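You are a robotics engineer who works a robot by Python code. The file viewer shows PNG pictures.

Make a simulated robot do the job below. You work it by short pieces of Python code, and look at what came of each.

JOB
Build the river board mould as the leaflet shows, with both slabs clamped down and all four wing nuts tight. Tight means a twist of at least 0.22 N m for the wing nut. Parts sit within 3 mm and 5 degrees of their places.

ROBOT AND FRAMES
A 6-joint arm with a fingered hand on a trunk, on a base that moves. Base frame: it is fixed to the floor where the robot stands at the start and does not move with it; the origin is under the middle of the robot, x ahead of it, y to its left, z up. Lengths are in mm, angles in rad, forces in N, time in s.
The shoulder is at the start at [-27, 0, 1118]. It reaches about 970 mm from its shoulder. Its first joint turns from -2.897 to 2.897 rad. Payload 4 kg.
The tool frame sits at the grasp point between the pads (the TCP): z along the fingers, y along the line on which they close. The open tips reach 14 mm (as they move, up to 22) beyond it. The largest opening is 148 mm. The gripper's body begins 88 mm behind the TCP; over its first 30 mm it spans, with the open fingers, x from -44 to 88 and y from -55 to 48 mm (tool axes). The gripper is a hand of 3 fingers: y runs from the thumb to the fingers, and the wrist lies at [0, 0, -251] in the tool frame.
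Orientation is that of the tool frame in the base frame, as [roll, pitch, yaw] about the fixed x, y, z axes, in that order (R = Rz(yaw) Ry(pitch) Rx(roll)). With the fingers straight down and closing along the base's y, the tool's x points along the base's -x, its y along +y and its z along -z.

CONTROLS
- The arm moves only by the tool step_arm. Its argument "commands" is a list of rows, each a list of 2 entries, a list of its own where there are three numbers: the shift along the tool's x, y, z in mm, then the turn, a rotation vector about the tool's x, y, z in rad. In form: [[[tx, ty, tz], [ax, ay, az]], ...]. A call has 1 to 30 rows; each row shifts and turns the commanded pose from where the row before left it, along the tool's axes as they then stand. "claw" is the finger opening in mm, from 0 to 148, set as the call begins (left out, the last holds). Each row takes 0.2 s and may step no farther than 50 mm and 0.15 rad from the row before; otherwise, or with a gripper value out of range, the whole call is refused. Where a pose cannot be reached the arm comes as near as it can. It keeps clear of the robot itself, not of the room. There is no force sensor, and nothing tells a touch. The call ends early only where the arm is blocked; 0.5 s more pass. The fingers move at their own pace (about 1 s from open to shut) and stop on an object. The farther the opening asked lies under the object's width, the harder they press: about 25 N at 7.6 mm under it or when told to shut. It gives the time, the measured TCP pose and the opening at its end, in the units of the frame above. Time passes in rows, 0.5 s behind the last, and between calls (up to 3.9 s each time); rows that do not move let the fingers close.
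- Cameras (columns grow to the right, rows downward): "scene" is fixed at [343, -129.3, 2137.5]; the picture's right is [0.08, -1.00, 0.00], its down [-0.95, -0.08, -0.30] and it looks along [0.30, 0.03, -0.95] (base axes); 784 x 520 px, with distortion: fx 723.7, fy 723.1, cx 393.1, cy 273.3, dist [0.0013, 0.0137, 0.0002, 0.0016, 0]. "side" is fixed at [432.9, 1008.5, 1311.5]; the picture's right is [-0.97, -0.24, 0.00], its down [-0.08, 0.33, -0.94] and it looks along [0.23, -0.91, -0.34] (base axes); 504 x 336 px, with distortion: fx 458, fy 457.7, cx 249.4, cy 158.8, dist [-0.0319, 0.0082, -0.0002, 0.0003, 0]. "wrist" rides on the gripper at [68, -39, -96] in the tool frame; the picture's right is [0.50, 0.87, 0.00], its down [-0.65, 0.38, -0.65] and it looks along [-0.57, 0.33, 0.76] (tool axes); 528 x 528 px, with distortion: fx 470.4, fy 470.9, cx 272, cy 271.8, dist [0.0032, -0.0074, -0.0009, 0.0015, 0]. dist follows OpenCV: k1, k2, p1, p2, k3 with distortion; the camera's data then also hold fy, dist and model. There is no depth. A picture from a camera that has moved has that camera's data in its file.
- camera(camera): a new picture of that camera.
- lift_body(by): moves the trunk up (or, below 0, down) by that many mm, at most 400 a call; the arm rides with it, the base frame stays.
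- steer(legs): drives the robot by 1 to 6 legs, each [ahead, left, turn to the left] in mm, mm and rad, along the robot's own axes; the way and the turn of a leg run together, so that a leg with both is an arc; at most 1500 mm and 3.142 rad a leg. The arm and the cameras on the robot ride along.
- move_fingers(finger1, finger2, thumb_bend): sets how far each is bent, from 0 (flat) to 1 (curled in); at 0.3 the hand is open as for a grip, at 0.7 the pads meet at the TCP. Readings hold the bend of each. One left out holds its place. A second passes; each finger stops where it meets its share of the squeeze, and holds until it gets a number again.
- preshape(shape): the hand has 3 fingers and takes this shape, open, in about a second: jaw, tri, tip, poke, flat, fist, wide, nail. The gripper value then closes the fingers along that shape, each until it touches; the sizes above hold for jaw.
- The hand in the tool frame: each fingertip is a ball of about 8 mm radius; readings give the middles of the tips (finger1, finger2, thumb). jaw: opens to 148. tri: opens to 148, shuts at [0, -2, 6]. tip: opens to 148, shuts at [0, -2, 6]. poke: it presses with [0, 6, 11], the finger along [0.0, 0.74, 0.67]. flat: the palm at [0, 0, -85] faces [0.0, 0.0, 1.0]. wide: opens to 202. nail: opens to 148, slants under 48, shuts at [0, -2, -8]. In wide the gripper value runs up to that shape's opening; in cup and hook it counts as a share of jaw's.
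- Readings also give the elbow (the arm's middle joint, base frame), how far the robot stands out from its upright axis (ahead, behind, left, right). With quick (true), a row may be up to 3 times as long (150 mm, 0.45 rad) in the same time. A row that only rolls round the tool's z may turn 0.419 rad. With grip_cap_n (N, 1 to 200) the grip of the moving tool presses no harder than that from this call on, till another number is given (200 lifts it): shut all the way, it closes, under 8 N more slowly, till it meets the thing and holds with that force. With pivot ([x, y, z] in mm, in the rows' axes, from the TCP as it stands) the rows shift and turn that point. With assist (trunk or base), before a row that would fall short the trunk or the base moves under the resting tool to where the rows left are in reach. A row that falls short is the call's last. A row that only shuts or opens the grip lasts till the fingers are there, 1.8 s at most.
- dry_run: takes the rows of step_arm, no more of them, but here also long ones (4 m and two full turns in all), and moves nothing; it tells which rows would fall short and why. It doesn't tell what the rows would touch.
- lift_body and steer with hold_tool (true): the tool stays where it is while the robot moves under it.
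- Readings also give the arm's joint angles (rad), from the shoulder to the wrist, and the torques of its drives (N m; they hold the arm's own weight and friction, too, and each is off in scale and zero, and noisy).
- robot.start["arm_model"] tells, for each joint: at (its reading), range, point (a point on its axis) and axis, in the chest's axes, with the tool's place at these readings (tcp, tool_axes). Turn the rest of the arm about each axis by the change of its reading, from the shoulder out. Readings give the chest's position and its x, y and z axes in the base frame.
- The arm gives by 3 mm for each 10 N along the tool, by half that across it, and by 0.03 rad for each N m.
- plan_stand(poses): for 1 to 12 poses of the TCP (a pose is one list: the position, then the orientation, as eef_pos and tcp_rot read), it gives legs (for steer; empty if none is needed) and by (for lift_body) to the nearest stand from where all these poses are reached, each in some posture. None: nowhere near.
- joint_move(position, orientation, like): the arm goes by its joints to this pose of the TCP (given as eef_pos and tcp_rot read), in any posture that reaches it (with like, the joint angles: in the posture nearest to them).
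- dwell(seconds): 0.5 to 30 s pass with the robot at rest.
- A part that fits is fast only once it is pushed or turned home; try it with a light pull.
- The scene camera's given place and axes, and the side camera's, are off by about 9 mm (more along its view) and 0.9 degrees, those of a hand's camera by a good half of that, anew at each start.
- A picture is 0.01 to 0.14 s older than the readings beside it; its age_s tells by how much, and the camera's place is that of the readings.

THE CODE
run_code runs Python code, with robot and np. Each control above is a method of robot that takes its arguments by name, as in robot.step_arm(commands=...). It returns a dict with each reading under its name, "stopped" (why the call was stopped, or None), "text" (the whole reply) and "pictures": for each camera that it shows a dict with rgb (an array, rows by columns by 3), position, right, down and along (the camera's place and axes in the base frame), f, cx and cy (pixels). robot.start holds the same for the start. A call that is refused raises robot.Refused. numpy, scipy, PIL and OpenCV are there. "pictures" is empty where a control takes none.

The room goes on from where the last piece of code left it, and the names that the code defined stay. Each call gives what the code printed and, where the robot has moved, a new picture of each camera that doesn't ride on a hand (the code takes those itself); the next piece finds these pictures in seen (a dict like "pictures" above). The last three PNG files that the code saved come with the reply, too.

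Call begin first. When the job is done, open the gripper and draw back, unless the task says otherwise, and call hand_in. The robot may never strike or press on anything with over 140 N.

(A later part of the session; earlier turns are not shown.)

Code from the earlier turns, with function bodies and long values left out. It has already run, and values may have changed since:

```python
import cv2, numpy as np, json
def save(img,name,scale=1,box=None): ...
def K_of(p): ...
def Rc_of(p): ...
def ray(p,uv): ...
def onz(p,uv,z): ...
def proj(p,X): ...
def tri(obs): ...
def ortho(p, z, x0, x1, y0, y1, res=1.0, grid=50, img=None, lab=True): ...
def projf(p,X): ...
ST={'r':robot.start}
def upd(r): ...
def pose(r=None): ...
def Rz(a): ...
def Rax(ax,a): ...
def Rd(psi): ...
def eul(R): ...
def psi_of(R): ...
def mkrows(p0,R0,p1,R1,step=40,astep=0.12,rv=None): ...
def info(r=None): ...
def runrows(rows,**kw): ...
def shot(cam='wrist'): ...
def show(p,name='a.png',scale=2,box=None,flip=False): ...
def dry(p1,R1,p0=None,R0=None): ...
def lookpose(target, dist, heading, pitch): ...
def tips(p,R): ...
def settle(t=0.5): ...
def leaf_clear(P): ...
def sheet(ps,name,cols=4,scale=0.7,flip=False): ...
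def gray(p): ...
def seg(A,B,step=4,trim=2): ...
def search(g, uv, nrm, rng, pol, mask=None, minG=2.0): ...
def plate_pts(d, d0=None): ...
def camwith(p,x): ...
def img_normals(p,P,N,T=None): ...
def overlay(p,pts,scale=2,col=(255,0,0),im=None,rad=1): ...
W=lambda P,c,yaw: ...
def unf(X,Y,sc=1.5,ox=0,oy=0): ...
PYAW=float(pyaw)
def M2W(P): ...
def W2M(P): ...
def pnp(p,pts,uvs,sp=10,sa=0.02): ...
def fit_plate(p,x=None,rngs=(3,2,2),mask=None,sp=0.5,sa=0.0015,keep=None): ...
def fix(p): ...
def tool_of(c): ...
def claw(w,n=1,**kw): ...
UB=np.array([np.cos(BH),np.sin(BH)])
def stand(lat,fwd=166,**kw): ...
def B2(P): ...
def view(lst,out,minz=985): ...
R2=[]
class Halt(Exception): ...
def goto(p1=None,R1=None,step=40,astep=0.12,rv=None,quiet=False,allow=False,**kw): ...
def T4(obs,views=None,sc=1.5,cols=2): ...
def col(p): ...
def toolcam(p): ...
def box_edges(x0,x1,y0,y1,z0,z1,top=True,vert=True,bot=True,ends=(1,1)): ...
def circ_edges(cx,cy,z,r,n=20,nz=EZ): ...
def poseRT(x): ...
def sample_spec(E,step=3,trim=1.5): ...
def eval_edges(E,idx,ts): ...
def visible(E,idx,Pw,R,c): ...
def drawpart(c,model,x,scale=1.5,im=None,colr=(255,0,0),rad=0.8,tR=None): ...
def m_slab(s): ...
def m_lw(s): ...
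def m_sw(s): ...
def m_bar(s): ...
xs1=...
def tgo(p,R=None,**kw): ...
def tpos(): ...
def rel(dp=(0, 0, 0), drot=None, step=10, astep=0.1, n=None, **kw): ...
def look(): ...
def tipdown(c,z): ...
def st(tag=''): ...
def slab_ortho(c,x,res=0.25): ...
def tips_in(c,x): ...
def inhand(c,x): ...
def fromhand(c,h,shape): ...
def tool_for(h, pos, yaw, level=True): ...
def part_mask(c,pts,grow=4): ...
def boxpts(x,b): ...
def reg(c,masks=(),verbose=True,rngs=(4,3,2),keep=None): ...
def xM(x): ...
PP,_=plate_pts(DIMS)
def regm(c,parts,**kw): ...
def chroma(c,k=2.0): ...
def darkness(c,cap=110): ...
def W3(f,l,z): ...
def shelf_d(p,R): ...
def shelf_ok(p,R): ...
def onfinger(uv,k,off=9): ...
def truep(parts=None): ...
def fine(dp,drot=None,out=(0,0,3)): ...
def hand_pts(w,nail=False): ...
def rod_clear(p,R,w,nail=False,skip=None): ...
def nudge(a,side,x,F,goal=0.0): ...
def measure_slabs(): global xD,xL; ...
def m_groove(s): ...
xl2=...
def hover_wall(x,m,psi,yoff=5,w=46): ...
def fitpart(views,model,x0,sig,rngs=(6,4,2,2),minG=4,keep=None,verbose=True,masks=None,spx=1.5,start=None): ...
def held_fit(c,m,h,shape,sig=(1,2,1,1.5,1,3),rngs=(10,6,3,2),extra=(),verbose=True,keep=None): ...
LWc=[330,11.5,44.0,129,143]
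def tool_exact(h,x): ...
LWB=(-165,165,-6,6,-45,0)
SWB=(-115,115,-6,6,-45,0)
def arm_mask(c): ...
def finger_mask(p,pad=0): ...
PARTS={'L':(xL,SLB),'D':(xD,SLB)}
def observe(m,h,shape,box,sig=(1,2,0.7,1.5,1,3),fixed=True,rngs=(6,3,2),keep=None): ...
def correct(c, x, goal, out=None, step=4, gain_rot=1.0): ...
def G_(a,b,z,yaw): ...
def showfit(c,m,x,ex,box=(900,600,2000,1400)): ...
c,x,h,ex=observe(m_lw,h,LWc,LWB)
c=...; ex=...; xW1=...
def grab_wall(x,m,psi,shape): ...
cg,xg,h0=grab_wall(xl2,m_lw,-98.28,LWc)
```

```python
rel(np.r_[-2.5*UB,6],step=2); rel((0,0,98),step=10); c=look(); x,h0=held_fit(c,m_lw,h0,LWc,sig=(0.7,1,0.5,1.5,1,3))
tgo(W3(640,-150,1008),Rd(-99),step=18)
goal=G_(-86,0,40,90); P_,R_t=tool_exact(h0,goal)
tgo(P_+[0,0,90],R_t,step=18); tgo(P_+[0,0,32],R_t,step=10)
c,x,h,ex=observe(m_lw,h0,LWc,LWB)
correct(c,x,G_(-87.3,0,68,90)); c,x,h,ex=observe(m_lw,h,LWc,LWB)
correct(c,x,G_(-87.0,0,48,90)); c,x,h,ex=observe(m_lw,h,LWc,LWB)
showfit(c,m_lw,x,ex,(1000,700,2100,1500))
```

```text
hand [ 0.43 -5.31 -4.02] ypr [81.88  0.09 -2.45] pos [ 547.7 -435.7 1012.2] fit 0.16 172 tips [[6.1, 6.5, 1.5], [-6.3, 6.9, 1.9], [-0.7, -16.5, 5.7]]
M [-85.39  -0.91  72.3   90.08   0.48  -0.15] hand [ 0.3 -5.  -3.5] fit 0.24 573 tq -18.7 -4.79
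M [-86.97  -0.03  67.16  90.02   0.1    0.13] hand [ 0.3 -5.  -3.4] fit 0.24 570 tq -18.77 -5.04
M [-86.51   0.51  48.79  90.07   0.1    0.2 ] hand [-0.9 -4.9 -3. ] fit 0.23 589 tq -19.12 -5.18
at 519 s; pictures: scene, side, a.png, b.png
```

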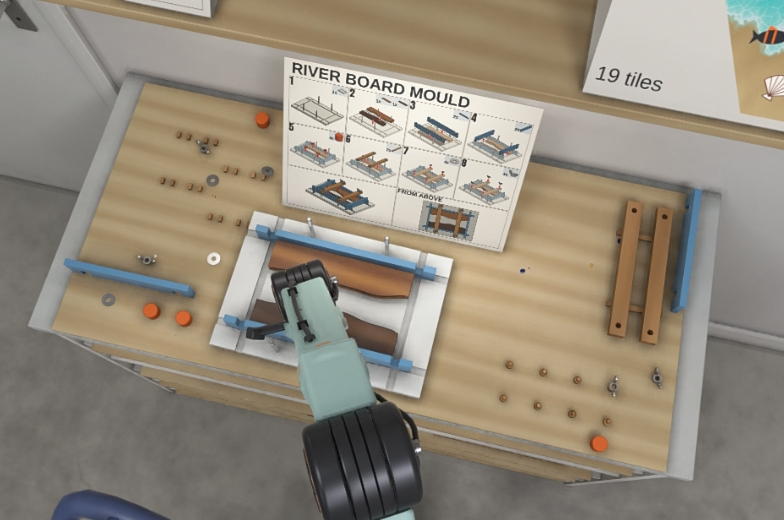

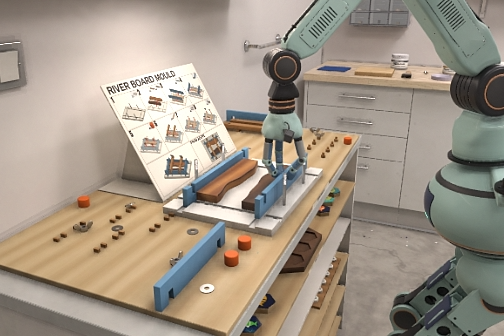

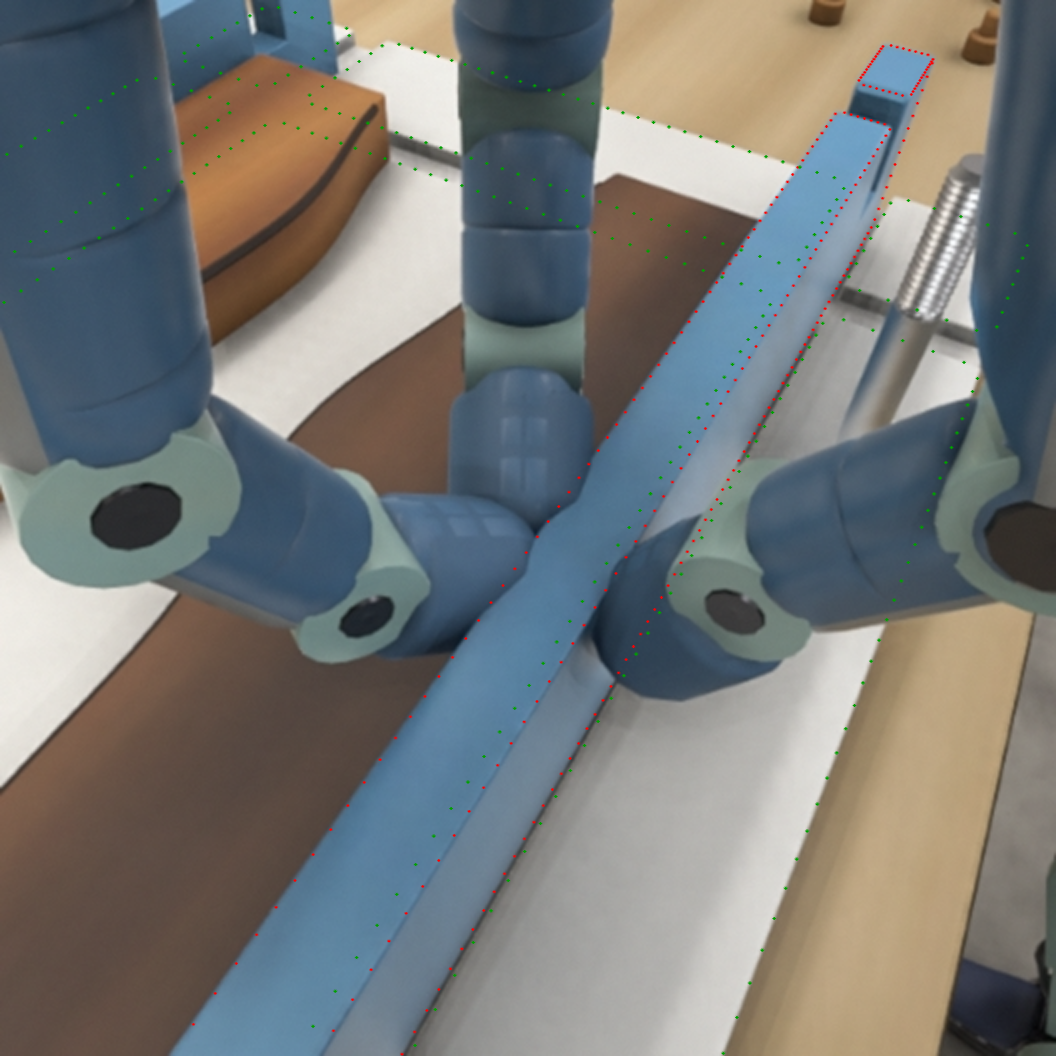

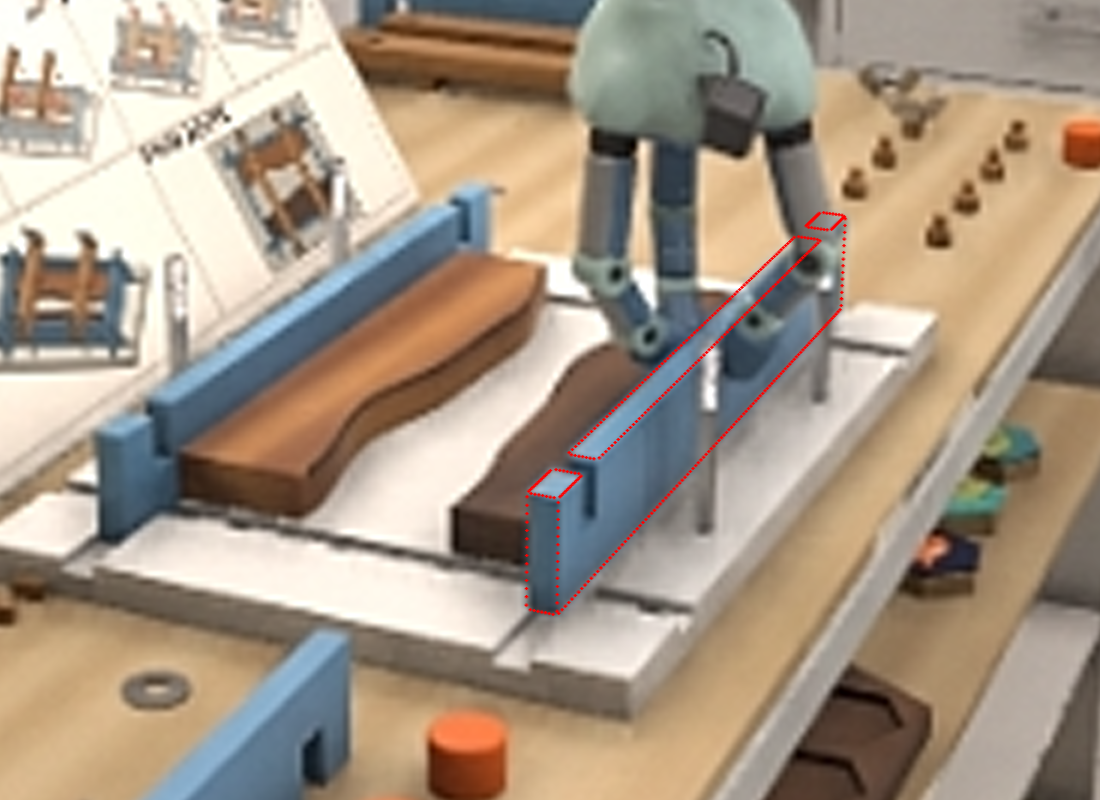

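```python
correct(c,x,G_(-86.0,0.2,46,90),gain_rot=0.6); c,x,h,ex=observe(m_lw,h,LWc,LWB)
correct(c,x,G_(-86.0,0.2,42.5,90),step=2,gain_rot=0.5); c,x,h,ex=observe(m_lw,h,LWc,LWB)
if xM(x)[2]<43.6:
    rel((0,0,39.8-xM(x)[2]),step=2); c,x,h,ex=observe(m_lw,h,LWc,LWB)
if xM(x)[2]<41.2:
    claw(40,2); st(); rel((0,0,70),step=10); claw(148); xW2=x; PARTS['W2']=(xW2,LWB)
    vs=[]; view([(M2W([0,-50,20]),290,PYAW-90,60),(M2W([0,0,20]),320,PYAW,58),(M2W([0,50,20]),290,PYAW+90,60)],vs)
    vs=[regm(c,list(PARTS.values())) for c in vs]
    nb=lambda P,Pw,c:P[:,2]>-20
    xW1=fitpart(vs,m_lw,xW1,[2,2,2,1,1,0.5,0,0.3,0,0.5,0.5],rngs=(4,3,2),keep=nb); print(xM(xW1))
    xW2=fitpart(vs,m_lw,xW2,[2,2,2,1,1,0.5,0,0.3,0,0.5,0.5],rngs=(4,3,2),keep=nb); print(xM(xW2))
    sheet([drawpart(c,m_lw,xW2,1.5,drawpart(c,m_lw,xW1)) for c in vs],'a.png',2,1,True)
```

```text
M [-86.29  -0.53  45.01  90.02   0.11   0.06] hand [-0.4 -4.9 -3. ] fit 0.29 583 tq -19.54 -5.36
M [-85.66   0.41  42.51  89.92   0.02   1.69] hand [-0.  -5.1 -3.6] fit 0.22 579 tq -19.04 -4.95
M [-85.6    0.64  40.33  89.95  -0.03   1.18] hand [-0.4 -5.1 -3.5] fit 0.37 580 tq -19.53 -4.86
 p [608.916   5.948 917.042] w 40.6 tips [[24.2, 12.1, 6.1], [-24.0, 13.9, 5.5], [-0.4, -27.5, 6.7]] tq [-0.32, -18.81, 0.19, -3.86, 0.07, 0.0, 0.03]
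reg [ 0.958 -0.292 -0.154] [-0.007  0.012 -0.013] med 0.08 143
reg [-0.513  1.177 -0.975] [ 0.009  0.009 -0.017] med 0.12 147
reg [-0.012  0.318 -0.953] [ 0.008  0.004 -0.007] med 0.05 142
fit [774.08 -23.03 919.16  79.86  -0.03  -0.89 330.    11.73  44.   129.04 142.25] med 0.11 px n [198, 258, 202] sd [0.09 0.23 0.15 0.06 0.09 0.45 0.09 0.24 0.3 ]
[86.637 -0.13  39.743 89.977 -0.031 -0.893]
fit [604.71   7.96 919.41  79.86   0.04   0.97 330.    11.67  44.   128.9  142.16] med 0.11 px n [199, 195, 202] sd [0.06 0.24 0.11 0.03 0.08 0.44 0.07 0.23 0.3 ]
[-85.542   0.634  39.99   89.98    0.038   0.967]
at 536 s; pictures: scene, side, a.png
```

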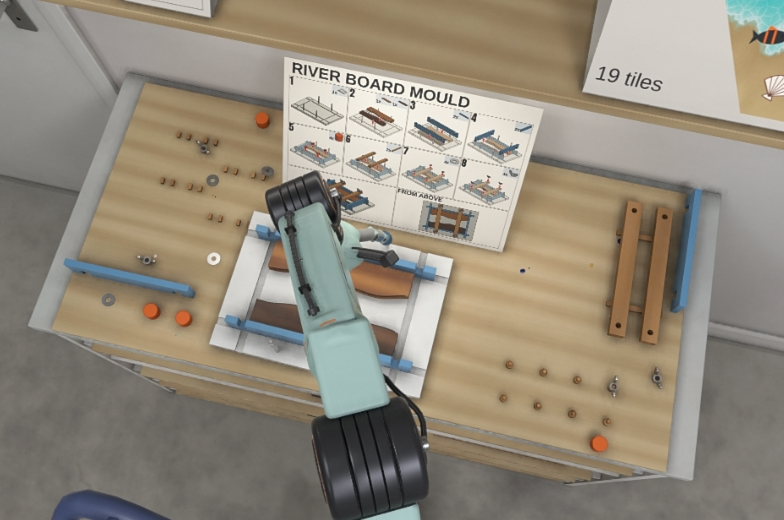

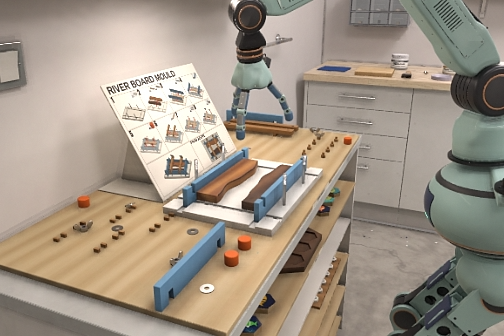

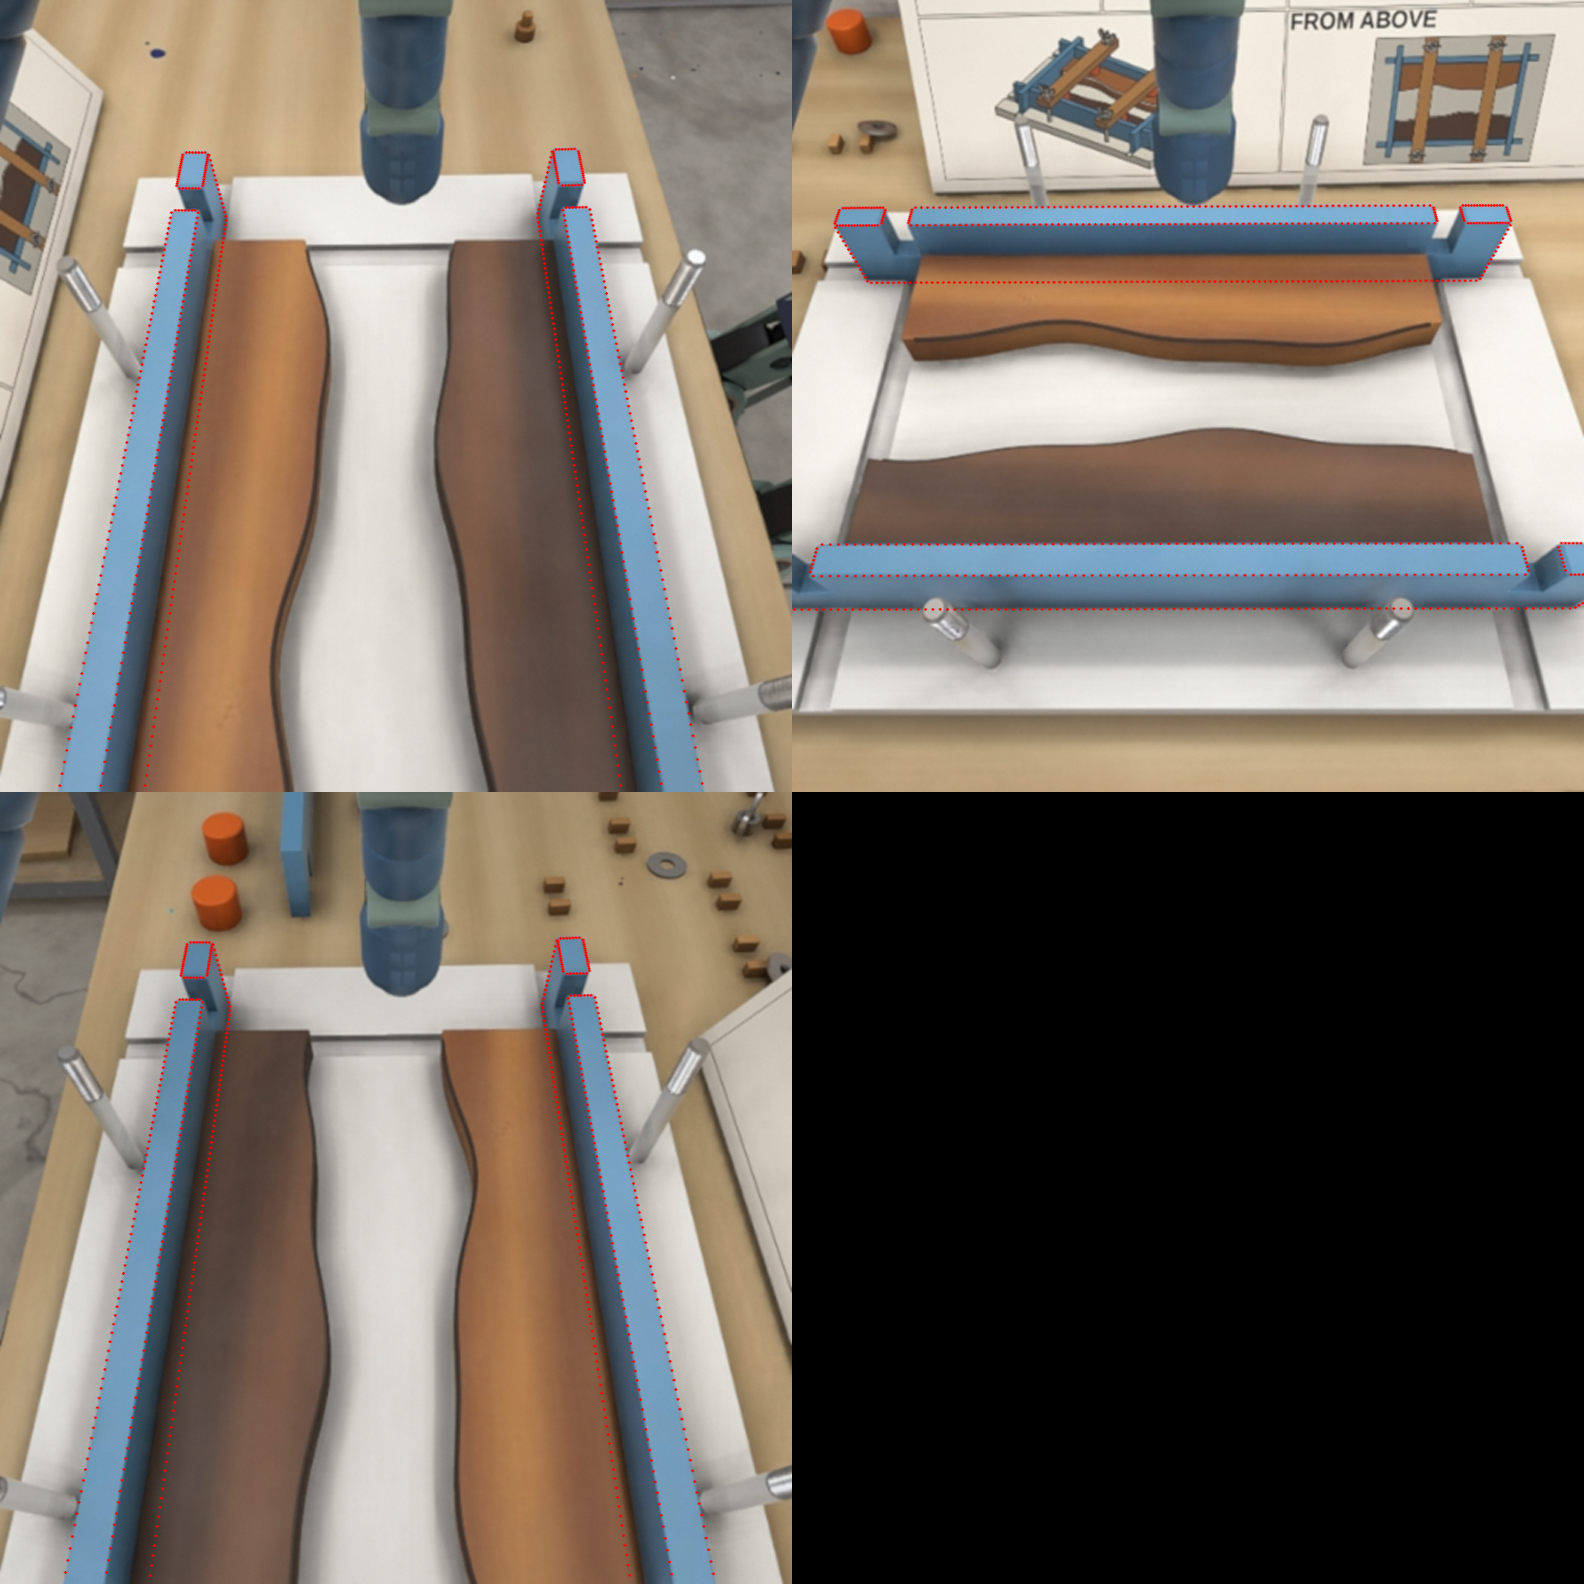

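```python
PARTS['W1']=(xW1,LWB);PARTS['W2']=(xW2,LWB)
tgo(W3(700,-100,1020),Rd(-20),claw=46)
stand(-470,222)
V=[]; view([(W3(900,-510,890),250,-30,52),(W3(900,-510,890),240,-80,52)],V,minz=950)
SWc=[229.6,11.5,44.0,79.2,92.8]
xs1=fitpart(V+R2,m_sw,[*xs1[:2],907.9,*xs1[3:6],*SWc],[2,2,0.3,1,0,0,1,0,0,1,1],rngs=(4,3,2))
t,R=poseRT(xs1); print(dry(t+[0,0,-4],Rd(xs1[3])))
sheet([drawpart(c,m_sw,xs1) for c in V],'a.png',2,1,True)
```

```text
stand: fwd 221 lat -468 head -0.137
fit [ 830.86 -636.99  907.74   -9.97    0.      0.    229.03   11.5    44.     79.61   92.46] med 0.38 px n [211, 162, 245, 315, 221, 230] sd [0.13 0.07 0.1  0.04 0.29 0.25 0.25]
every row is in reach
fingertips at the last pose, as now bent (base frame): [[807.0, -618.0, 898.0], [861.0, -627.0, 898.0], [826.0, -668.0, 898.0]]
at 547 s; pictures: scene, side, a.png
```

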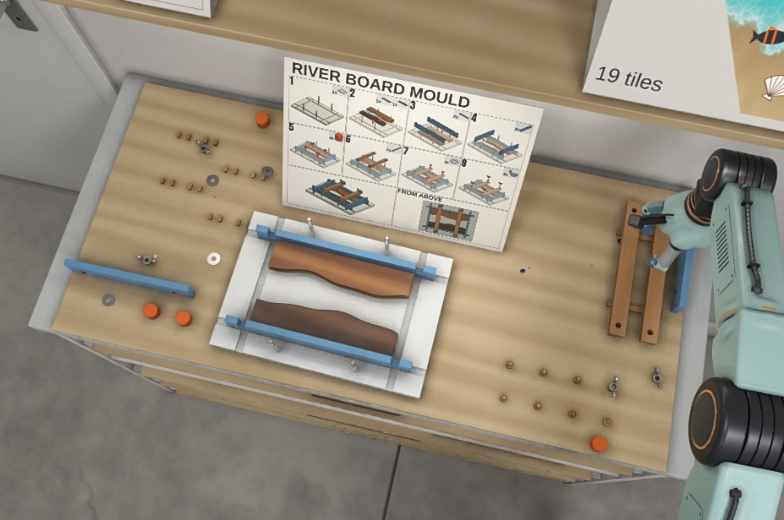

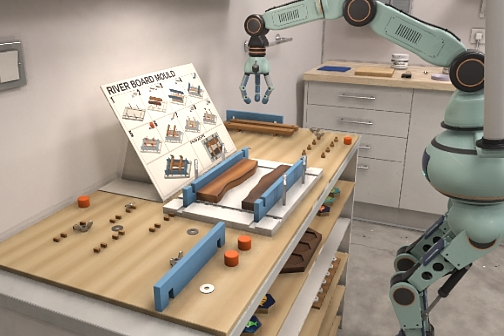

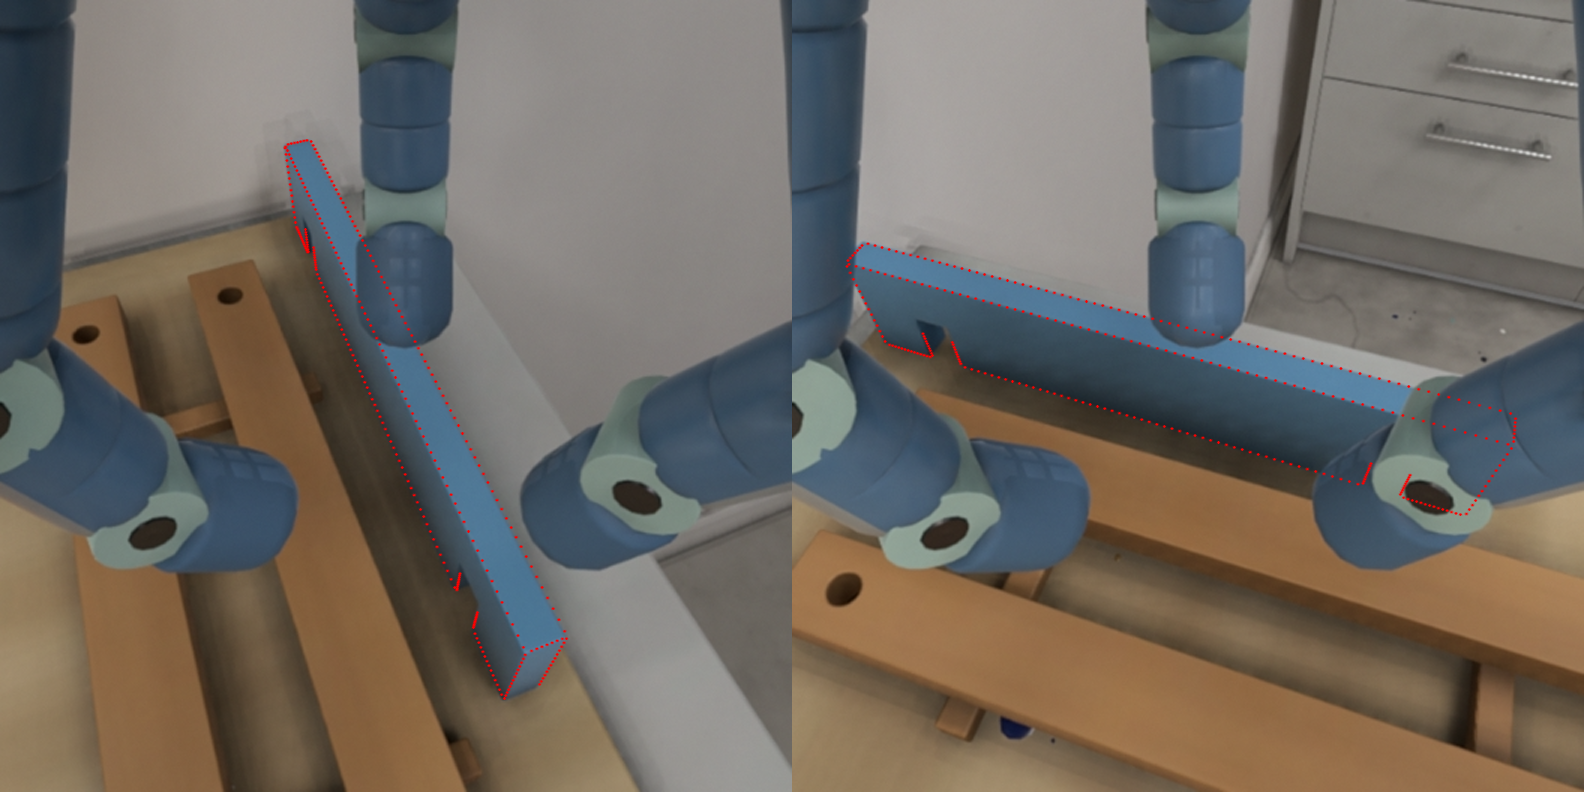

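```python
xs1[6:]=SWc
cg,xg,h0=grab_wall(xs1,m_sw,xs1[3],SWc)
rel((0,0,8),step=2); c=look(); x,h0=held_fit(c,m_sw,h0,SWc,sig=(0.7,1,0.5,1.5,1,3))
save(drawpart(c,m_sw,x,2)[::-1,::-1],'a.png')
```

```text
fit [ 830.47 -636.73  907.74  -10.06    0.      0.    229.6    11.5    44.     79.2    92.8 ] med 0.27 px n [207] sd [0.4  0.08 0.05]
in hand [ 0.835 -3.966 23.133]
 p [ 832.416 -632.052  905.042] w 44.7 tips [[27.0, 14.9, 6.5], [-27.6, 15.3, 5.2], [0.1, -30.4, 5.4]] tq [0.93, -28.24, 0.36, -6.27, -0.02, -0.08, 0.07]
 p [ 832.416 -631.952  905.442] w 17.6 tips [[5.9, 4.8, 2.0], [-6.0, 4.8, 2.7], [-1.0, -17.1, 5.0]] tq [0.79, -26.61, 0.29, -5.81, -0.19, 0.1, 0.07]
fit [ 830.23 -638.04  907.73  -10.     -0.02    2.22  229.6    11.5    44.     79.2    92.8 ] med 0.31 px n [165] sd [0.7  0.13 0.26 0.06 0.16 0.15]
hand [ 0.55 -5.4  -2.83] ypr [-9.45 -0.19  1.84] pos [ 830.6 -637.6  915.2] fit 0.17 173 tips [[5.9, 6.1, 2.2], [-5.4, 6.0, 2.0], [-0.1, -15.9, 5.5]]
at 559 s; pictures: scene, side, a.png
```

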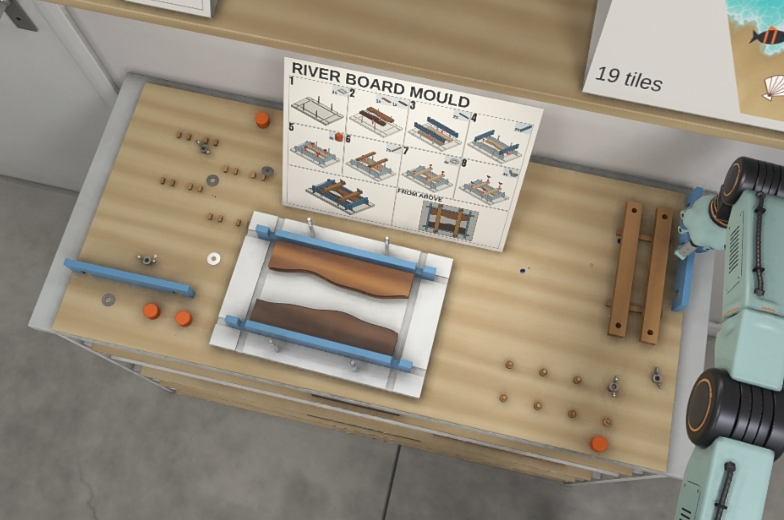

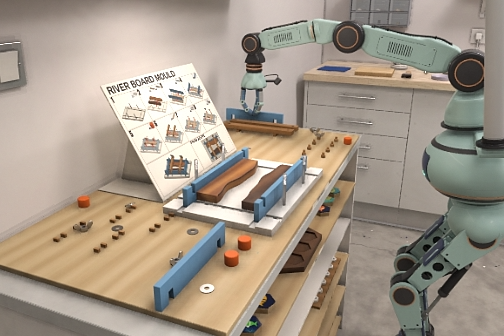

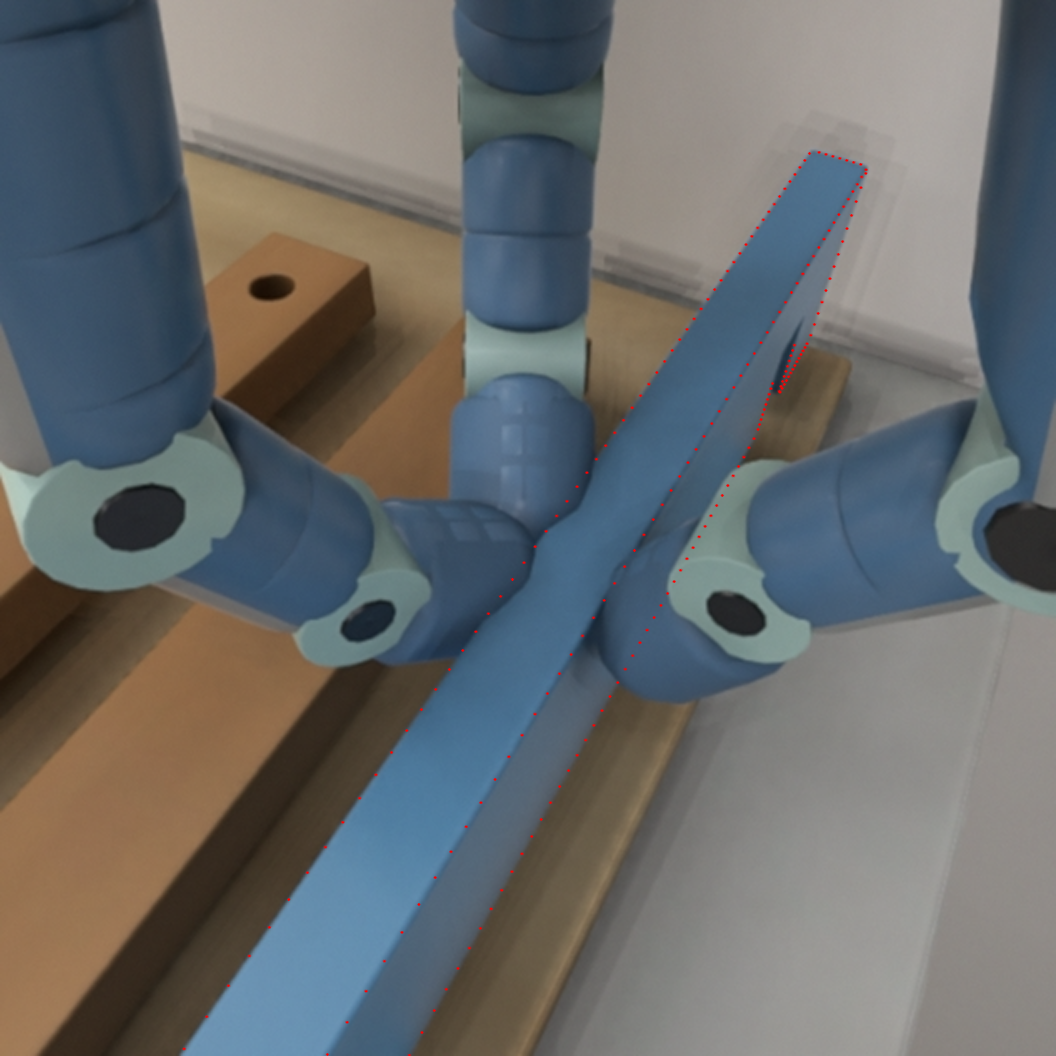

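```python
rel(np.r_[-20*UB,45],step=8); tgo(W3(700,-440,1008),Rd(-10),step=18)
stand(-170,200)
goal=G_(0.55,-135.6,40,-0.15); P_,R_t=tool_exact(h0,goal)
tgo(P_+[0,0,90],R_t,step=18); tgo(P_+[0,0,55],R_t,step=10)
c,x,h,ex=observe(m_sw,h0,SWc,SWB)
correct(c,x,G_(0.55,-135.6,89,-0.15)); c,x,h,ex=observe(m_sw,h0,SWc,SWB)
showfit(c,m_sw,x,ex,(1100,500,2200,1300)); save(drawpart(ex[1],m_sw,x,5,rad=1),'c.png',1,(1700,1100,2500,2100))
```

```text
stand: fwd 202 lat -172 head -0.141
M [   0.87 -134.81   95.53   -0.76   -0.5    -0.24] hand [ 1.  -5.1 -2.3] fit 0.35 437 tq -19.56 -5.38
M [   0.16 -136.04   89.23   -0.27   -0.57   -0.19] hand [ 1.3 -5.1 -2.5] fit 0.31 430 tq -19.56 -5.39
at 572 s; pictures: scene, side, a.png, b.png, c.png
```

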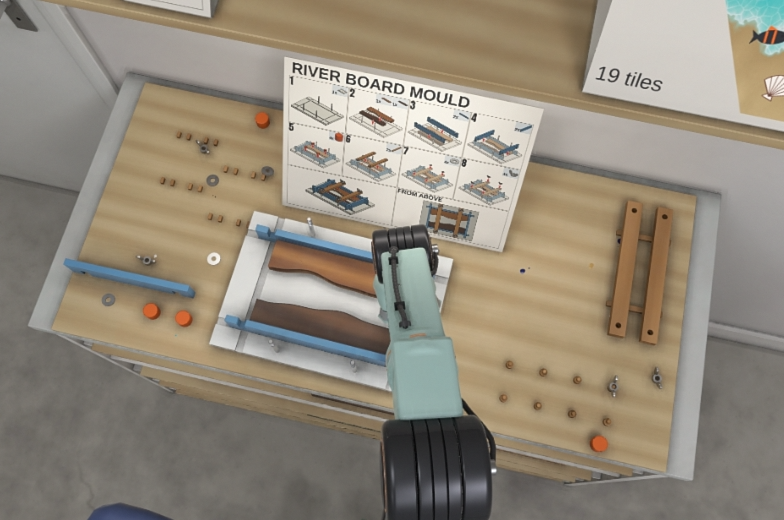

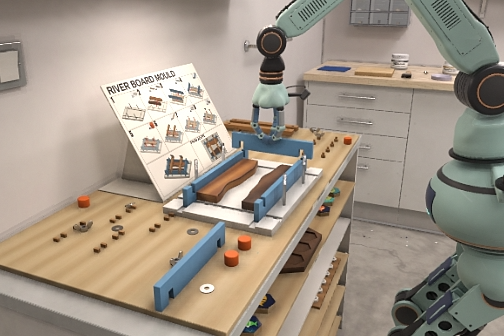

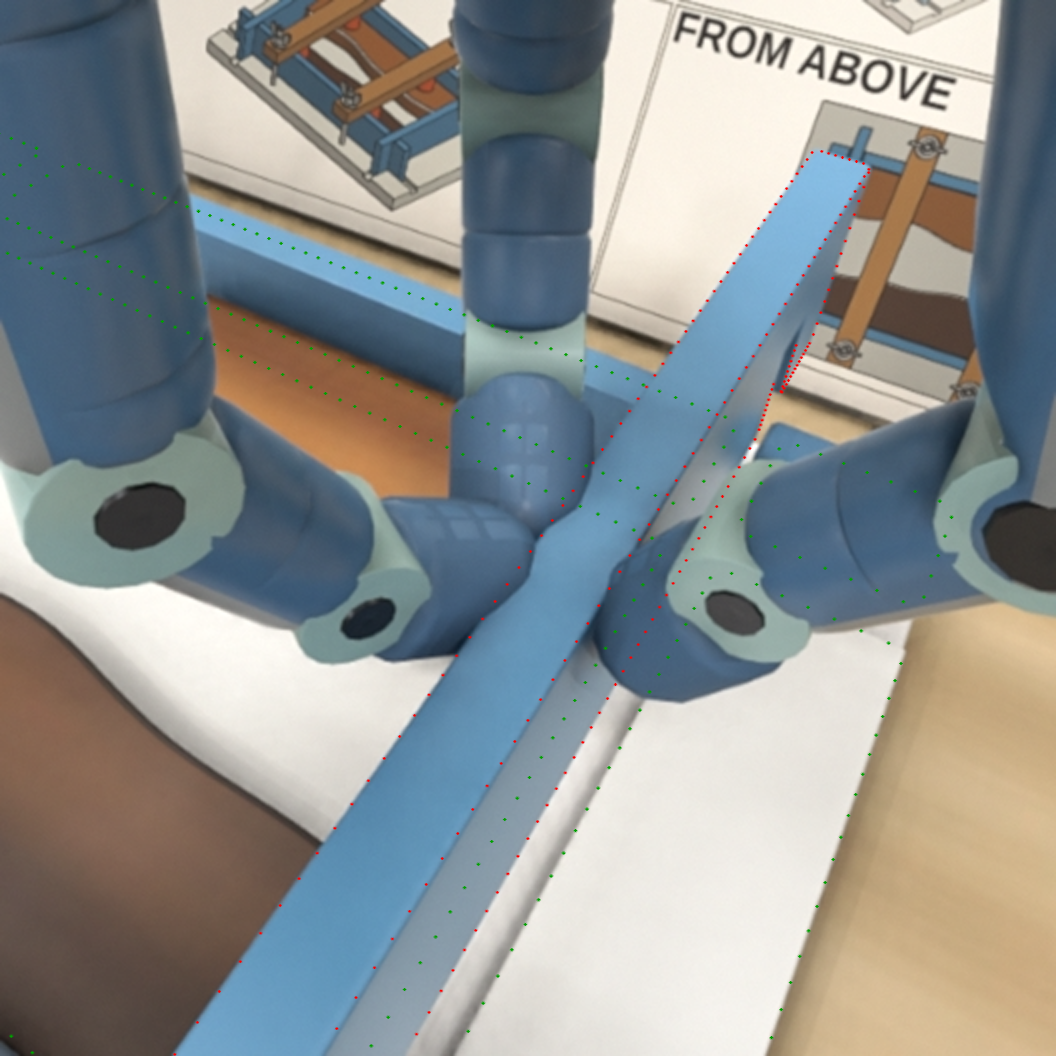

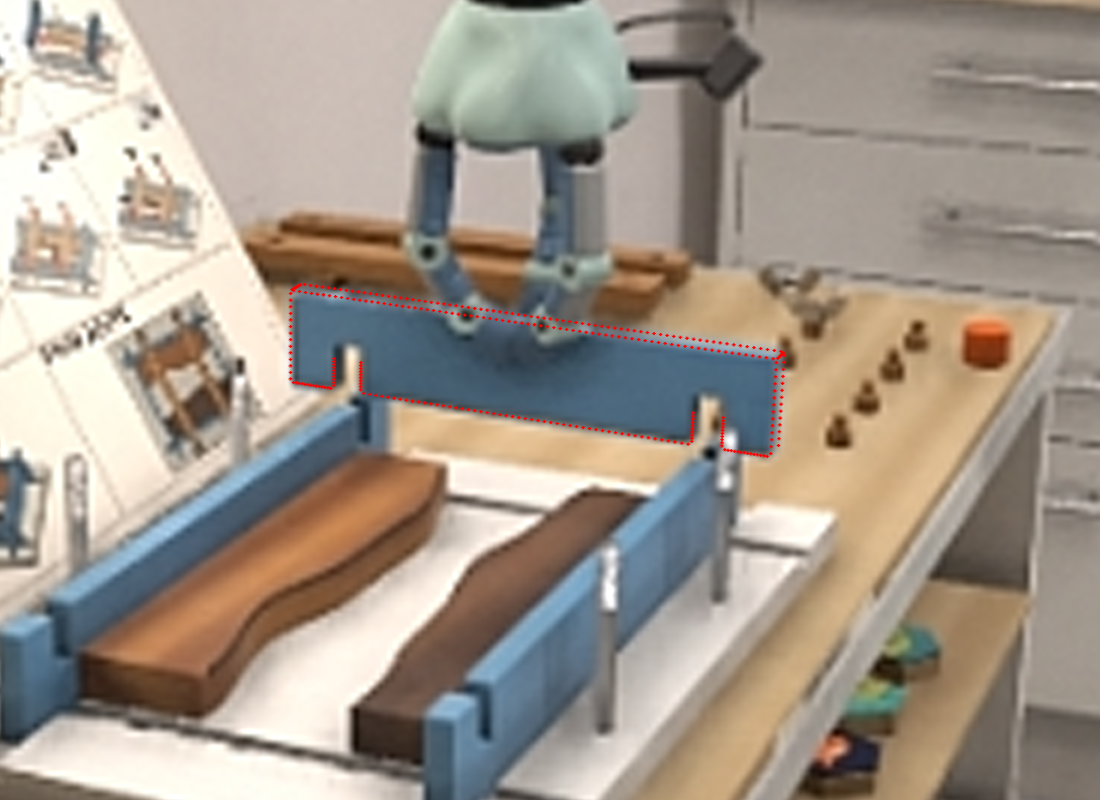

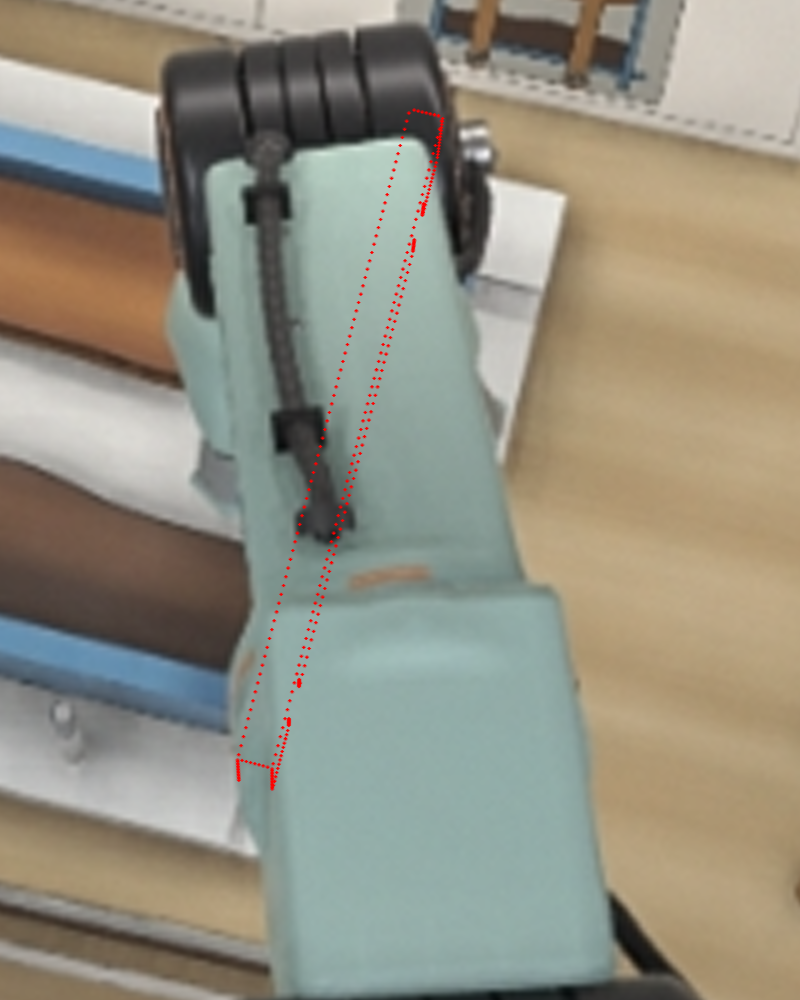

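```python
def insert(m,h,shape,box,a,b,yaw,zs,c,x,tol=1.6,gr=0.7):
    tq0=ST['r']['joint torques'][1]
    for z in zs:
        correct(c,x,G_(a,b,z,yaw),step=2.5,gain_rot=gr); c,x,h,ex=observe(m,h,shape,box)
        if xM(x)[2]>z+tol or ST['r']['joint torques'][1]-tq0>2.5 or abs(x[4])>1.3: print('held up at',z); return False,c,x,h,ex
    return True,c,x,h,ex
ok,c,x,h,ex=insert(m_sw,h,SWc,SWB,0.55,-135.6,-0.15,[86.5,82,73,64.5,60,52,46,42.5,40],c,x)
showfit(c,m_sw,x,ex,(1100,500,2200,1300))
```

```text
M [  -0.48 -135.58   86.11    0.24   -0.12    0.03] hand [ 1.8 -5.1 -2.5] fit 0.36 430 tq -19.94 -5.63
M [   2.16 -135.18   81.71   -0.49    0.05    0.03] hand [ 0.4 -4.9 -1.9] fit 0.36 435 tq -19.46 -5.32
M [   0.36 -135.92   72.83   -0.26    0.06    0.06] hand [ 0.6 -4.9 -2. ] fit 0.36 424 tq -19.8 -5.47
M [  -0.64 -135.69   64.11    0.32    0.28    0.12] hand [ 0.1 -5.  -2.2] fit 0.33 423 tq -19.93 -5.14
M [   0.87 -135.43   60.26   -0.21    0.42   -0.05] hand [ 0.6 -5.  -2.4] fit 0.36 413 tq -20.27 -5.6
M [  -0.03 -133.03   52.21   -0.29    0.89    0.09] hand [ 1.4 -5.2 -2.9] fit 0.37 371 tq -20.51 -5.6
M [  -0.63 -138.05   46.55    0.07    0.27   -0.31] hand [ 1.5 -4.8 -2.3] fit 0.59 374 tq -19.79 -5.63
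M [   0.   -135.96   42.17   -0.01    1.14   -1.19] hand [ 3.2 -4.9 -2.5] fit 0.47 361 tq -20.29 -6.58
M [   0.31 -136.05   41.33   -0.16    0.19   -0.92] hand [ 2.  -5.  -3.2] fit 0.53 355 tq -18.94 -7.37
at 584 s; pictures: scene, side, a.png, b.png
```

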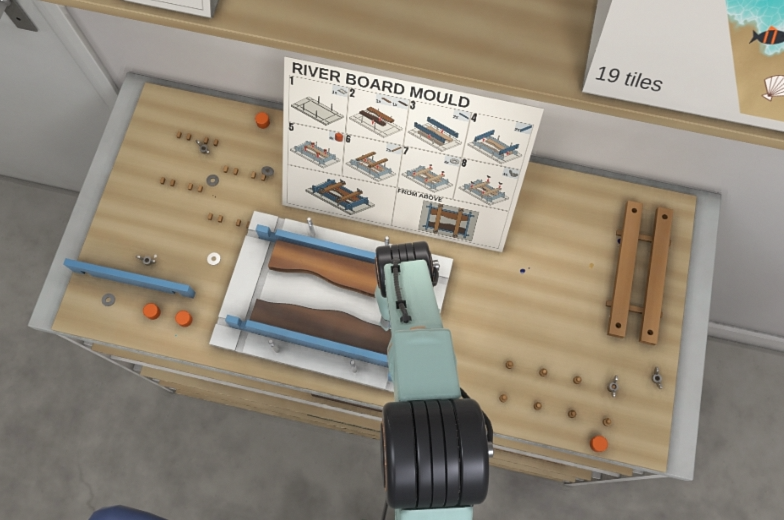

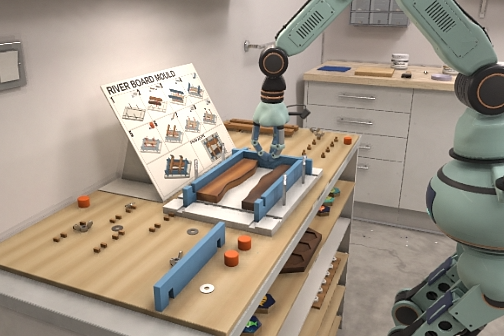

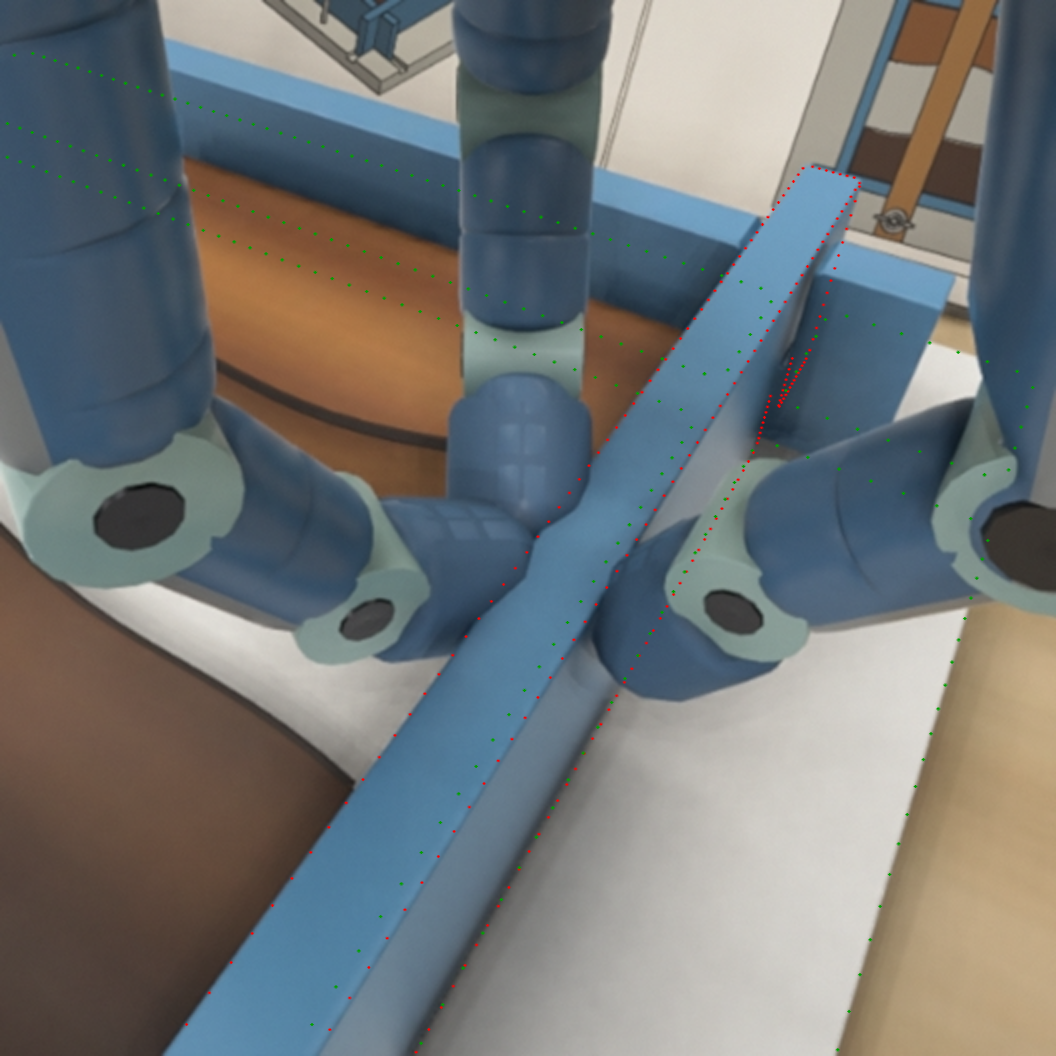

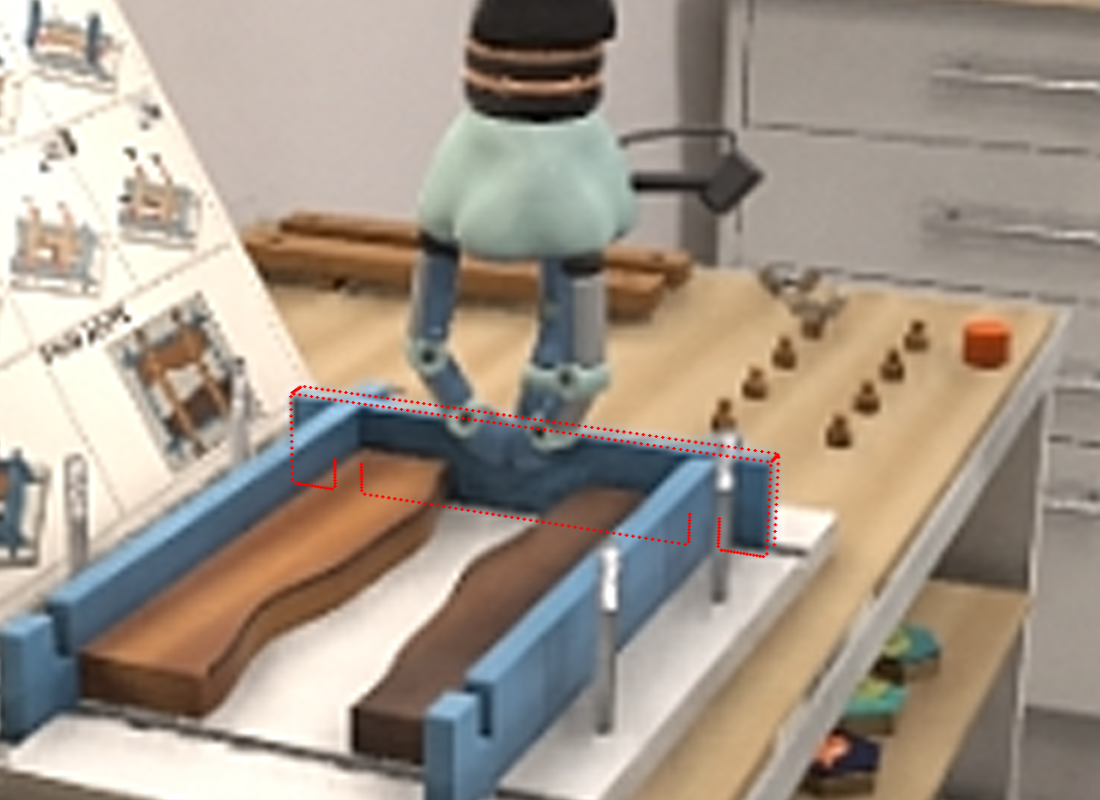

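```python
claw(40,2); st(); rel((0,0,70),step=10); claw(148); xS1=G_(0,-136,40,0); xS1=np.r_[xS1,SWc]; PARTS['S1']=(xS1,SWB)
def survey(lst=None):
    vs=[]; view(lst or [(M2W([0,-60,20]),290,PYAW-90,60),(M2W([0,0,20]),330,PYAW,60),(M2W([0,-60,20]),290,PYAW+90,60)],vs)
    return [regm(c,list(PARTS.values())) for c in vs]
def remeasure(vs):
    for k,(x,b) in list(PARTS.items()):
        if k in 'LD':
            F=chroma if k=='L' else (lambda c:darkness(c,90)); oth=[v for kk,v in PARTS.items() if kk not in 'LD']
            mk=[finger_mask(c)|np.any([part_mask(c,boxpts(*o),2) for o in oth],0) for c in vs]
            y=fitpart([F(c) for c in vs],m_slab,x,[2,2,0,0.5,0,0,0,0],rngs=(4,3,2),verbose=False,masks=mk,keep=lambda P,Pw,c:P[:,2]>-1)
        elif k[0] in 'WS':
            x=x.copy();x[5]=0
            y=fitpart(vs,m_lw if k[0]=='W' else m_sw,x,[2,2,2,1,1,0.5]+[0]*5,rngs=(5,3,2),keep=lambda P,Pw,c:P[:,2]>-1,verbose=False)
        else: continue
        print(k,xM(y).round(2),'%.2f %d'%ST['fit']); PARTS[k]=(y,b)
def drawall(c,scale=1.5):
    im=overlay(c,M2W(PP),scale,(0,160,0),rad=0.6)
    for k,(x,b) in PARTS.items():
        m={'L':m_slab,'D':m_slab,'W':m_lw,'S':m_sw,'B':m_bar}.get(k[0])
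        if m: im=drawpart(c,m,x,scale,im,rad=0.6)
    return im
vs=survey(); remeasure(vs); sheet([drawall(c) for c in vs],'a.png',2,1,True)
```

```text
p [ 670.116 -135.152  916.342] w 39.8 tips [[23.4, 13.6, 5.8], [-24.4, 14.0, 5.8], [0.3, -28.2, 6.0]] tq [-0.32, -19.61, 0.05, -4.45, 0.01, -0.04, 0.09]
reg [ 0.198 -0.045  0.173] [-0.004  0.006  0.006] med 0.06 100
reg [ 0.671  0.82  -0.606] [-0.009  0.     0.029] med 0.10 131
reg [ 0.13  -0.242 -0.056] [ 0.014  0.003 -0.067] med 0.08 195
L [78.92 -0.83 19.8  89.79  0.    0.  ] 0.29 33
D [-78.47   0.59  19.8  -90.36   0.     0.  ] 0.47 42
W1 [86.54 -0.03 39.81 89.94  0.15 -0.26] 0.14 706
W2 [-85.54  -0.19  40.14  90.     0.07  -0.  ] 0.15 665
S1 [   0.93 -135.98   40.24   -0.01    0.01   -0.23] 0.12 486
at 601 s; pictures: scene, side, a.png
```

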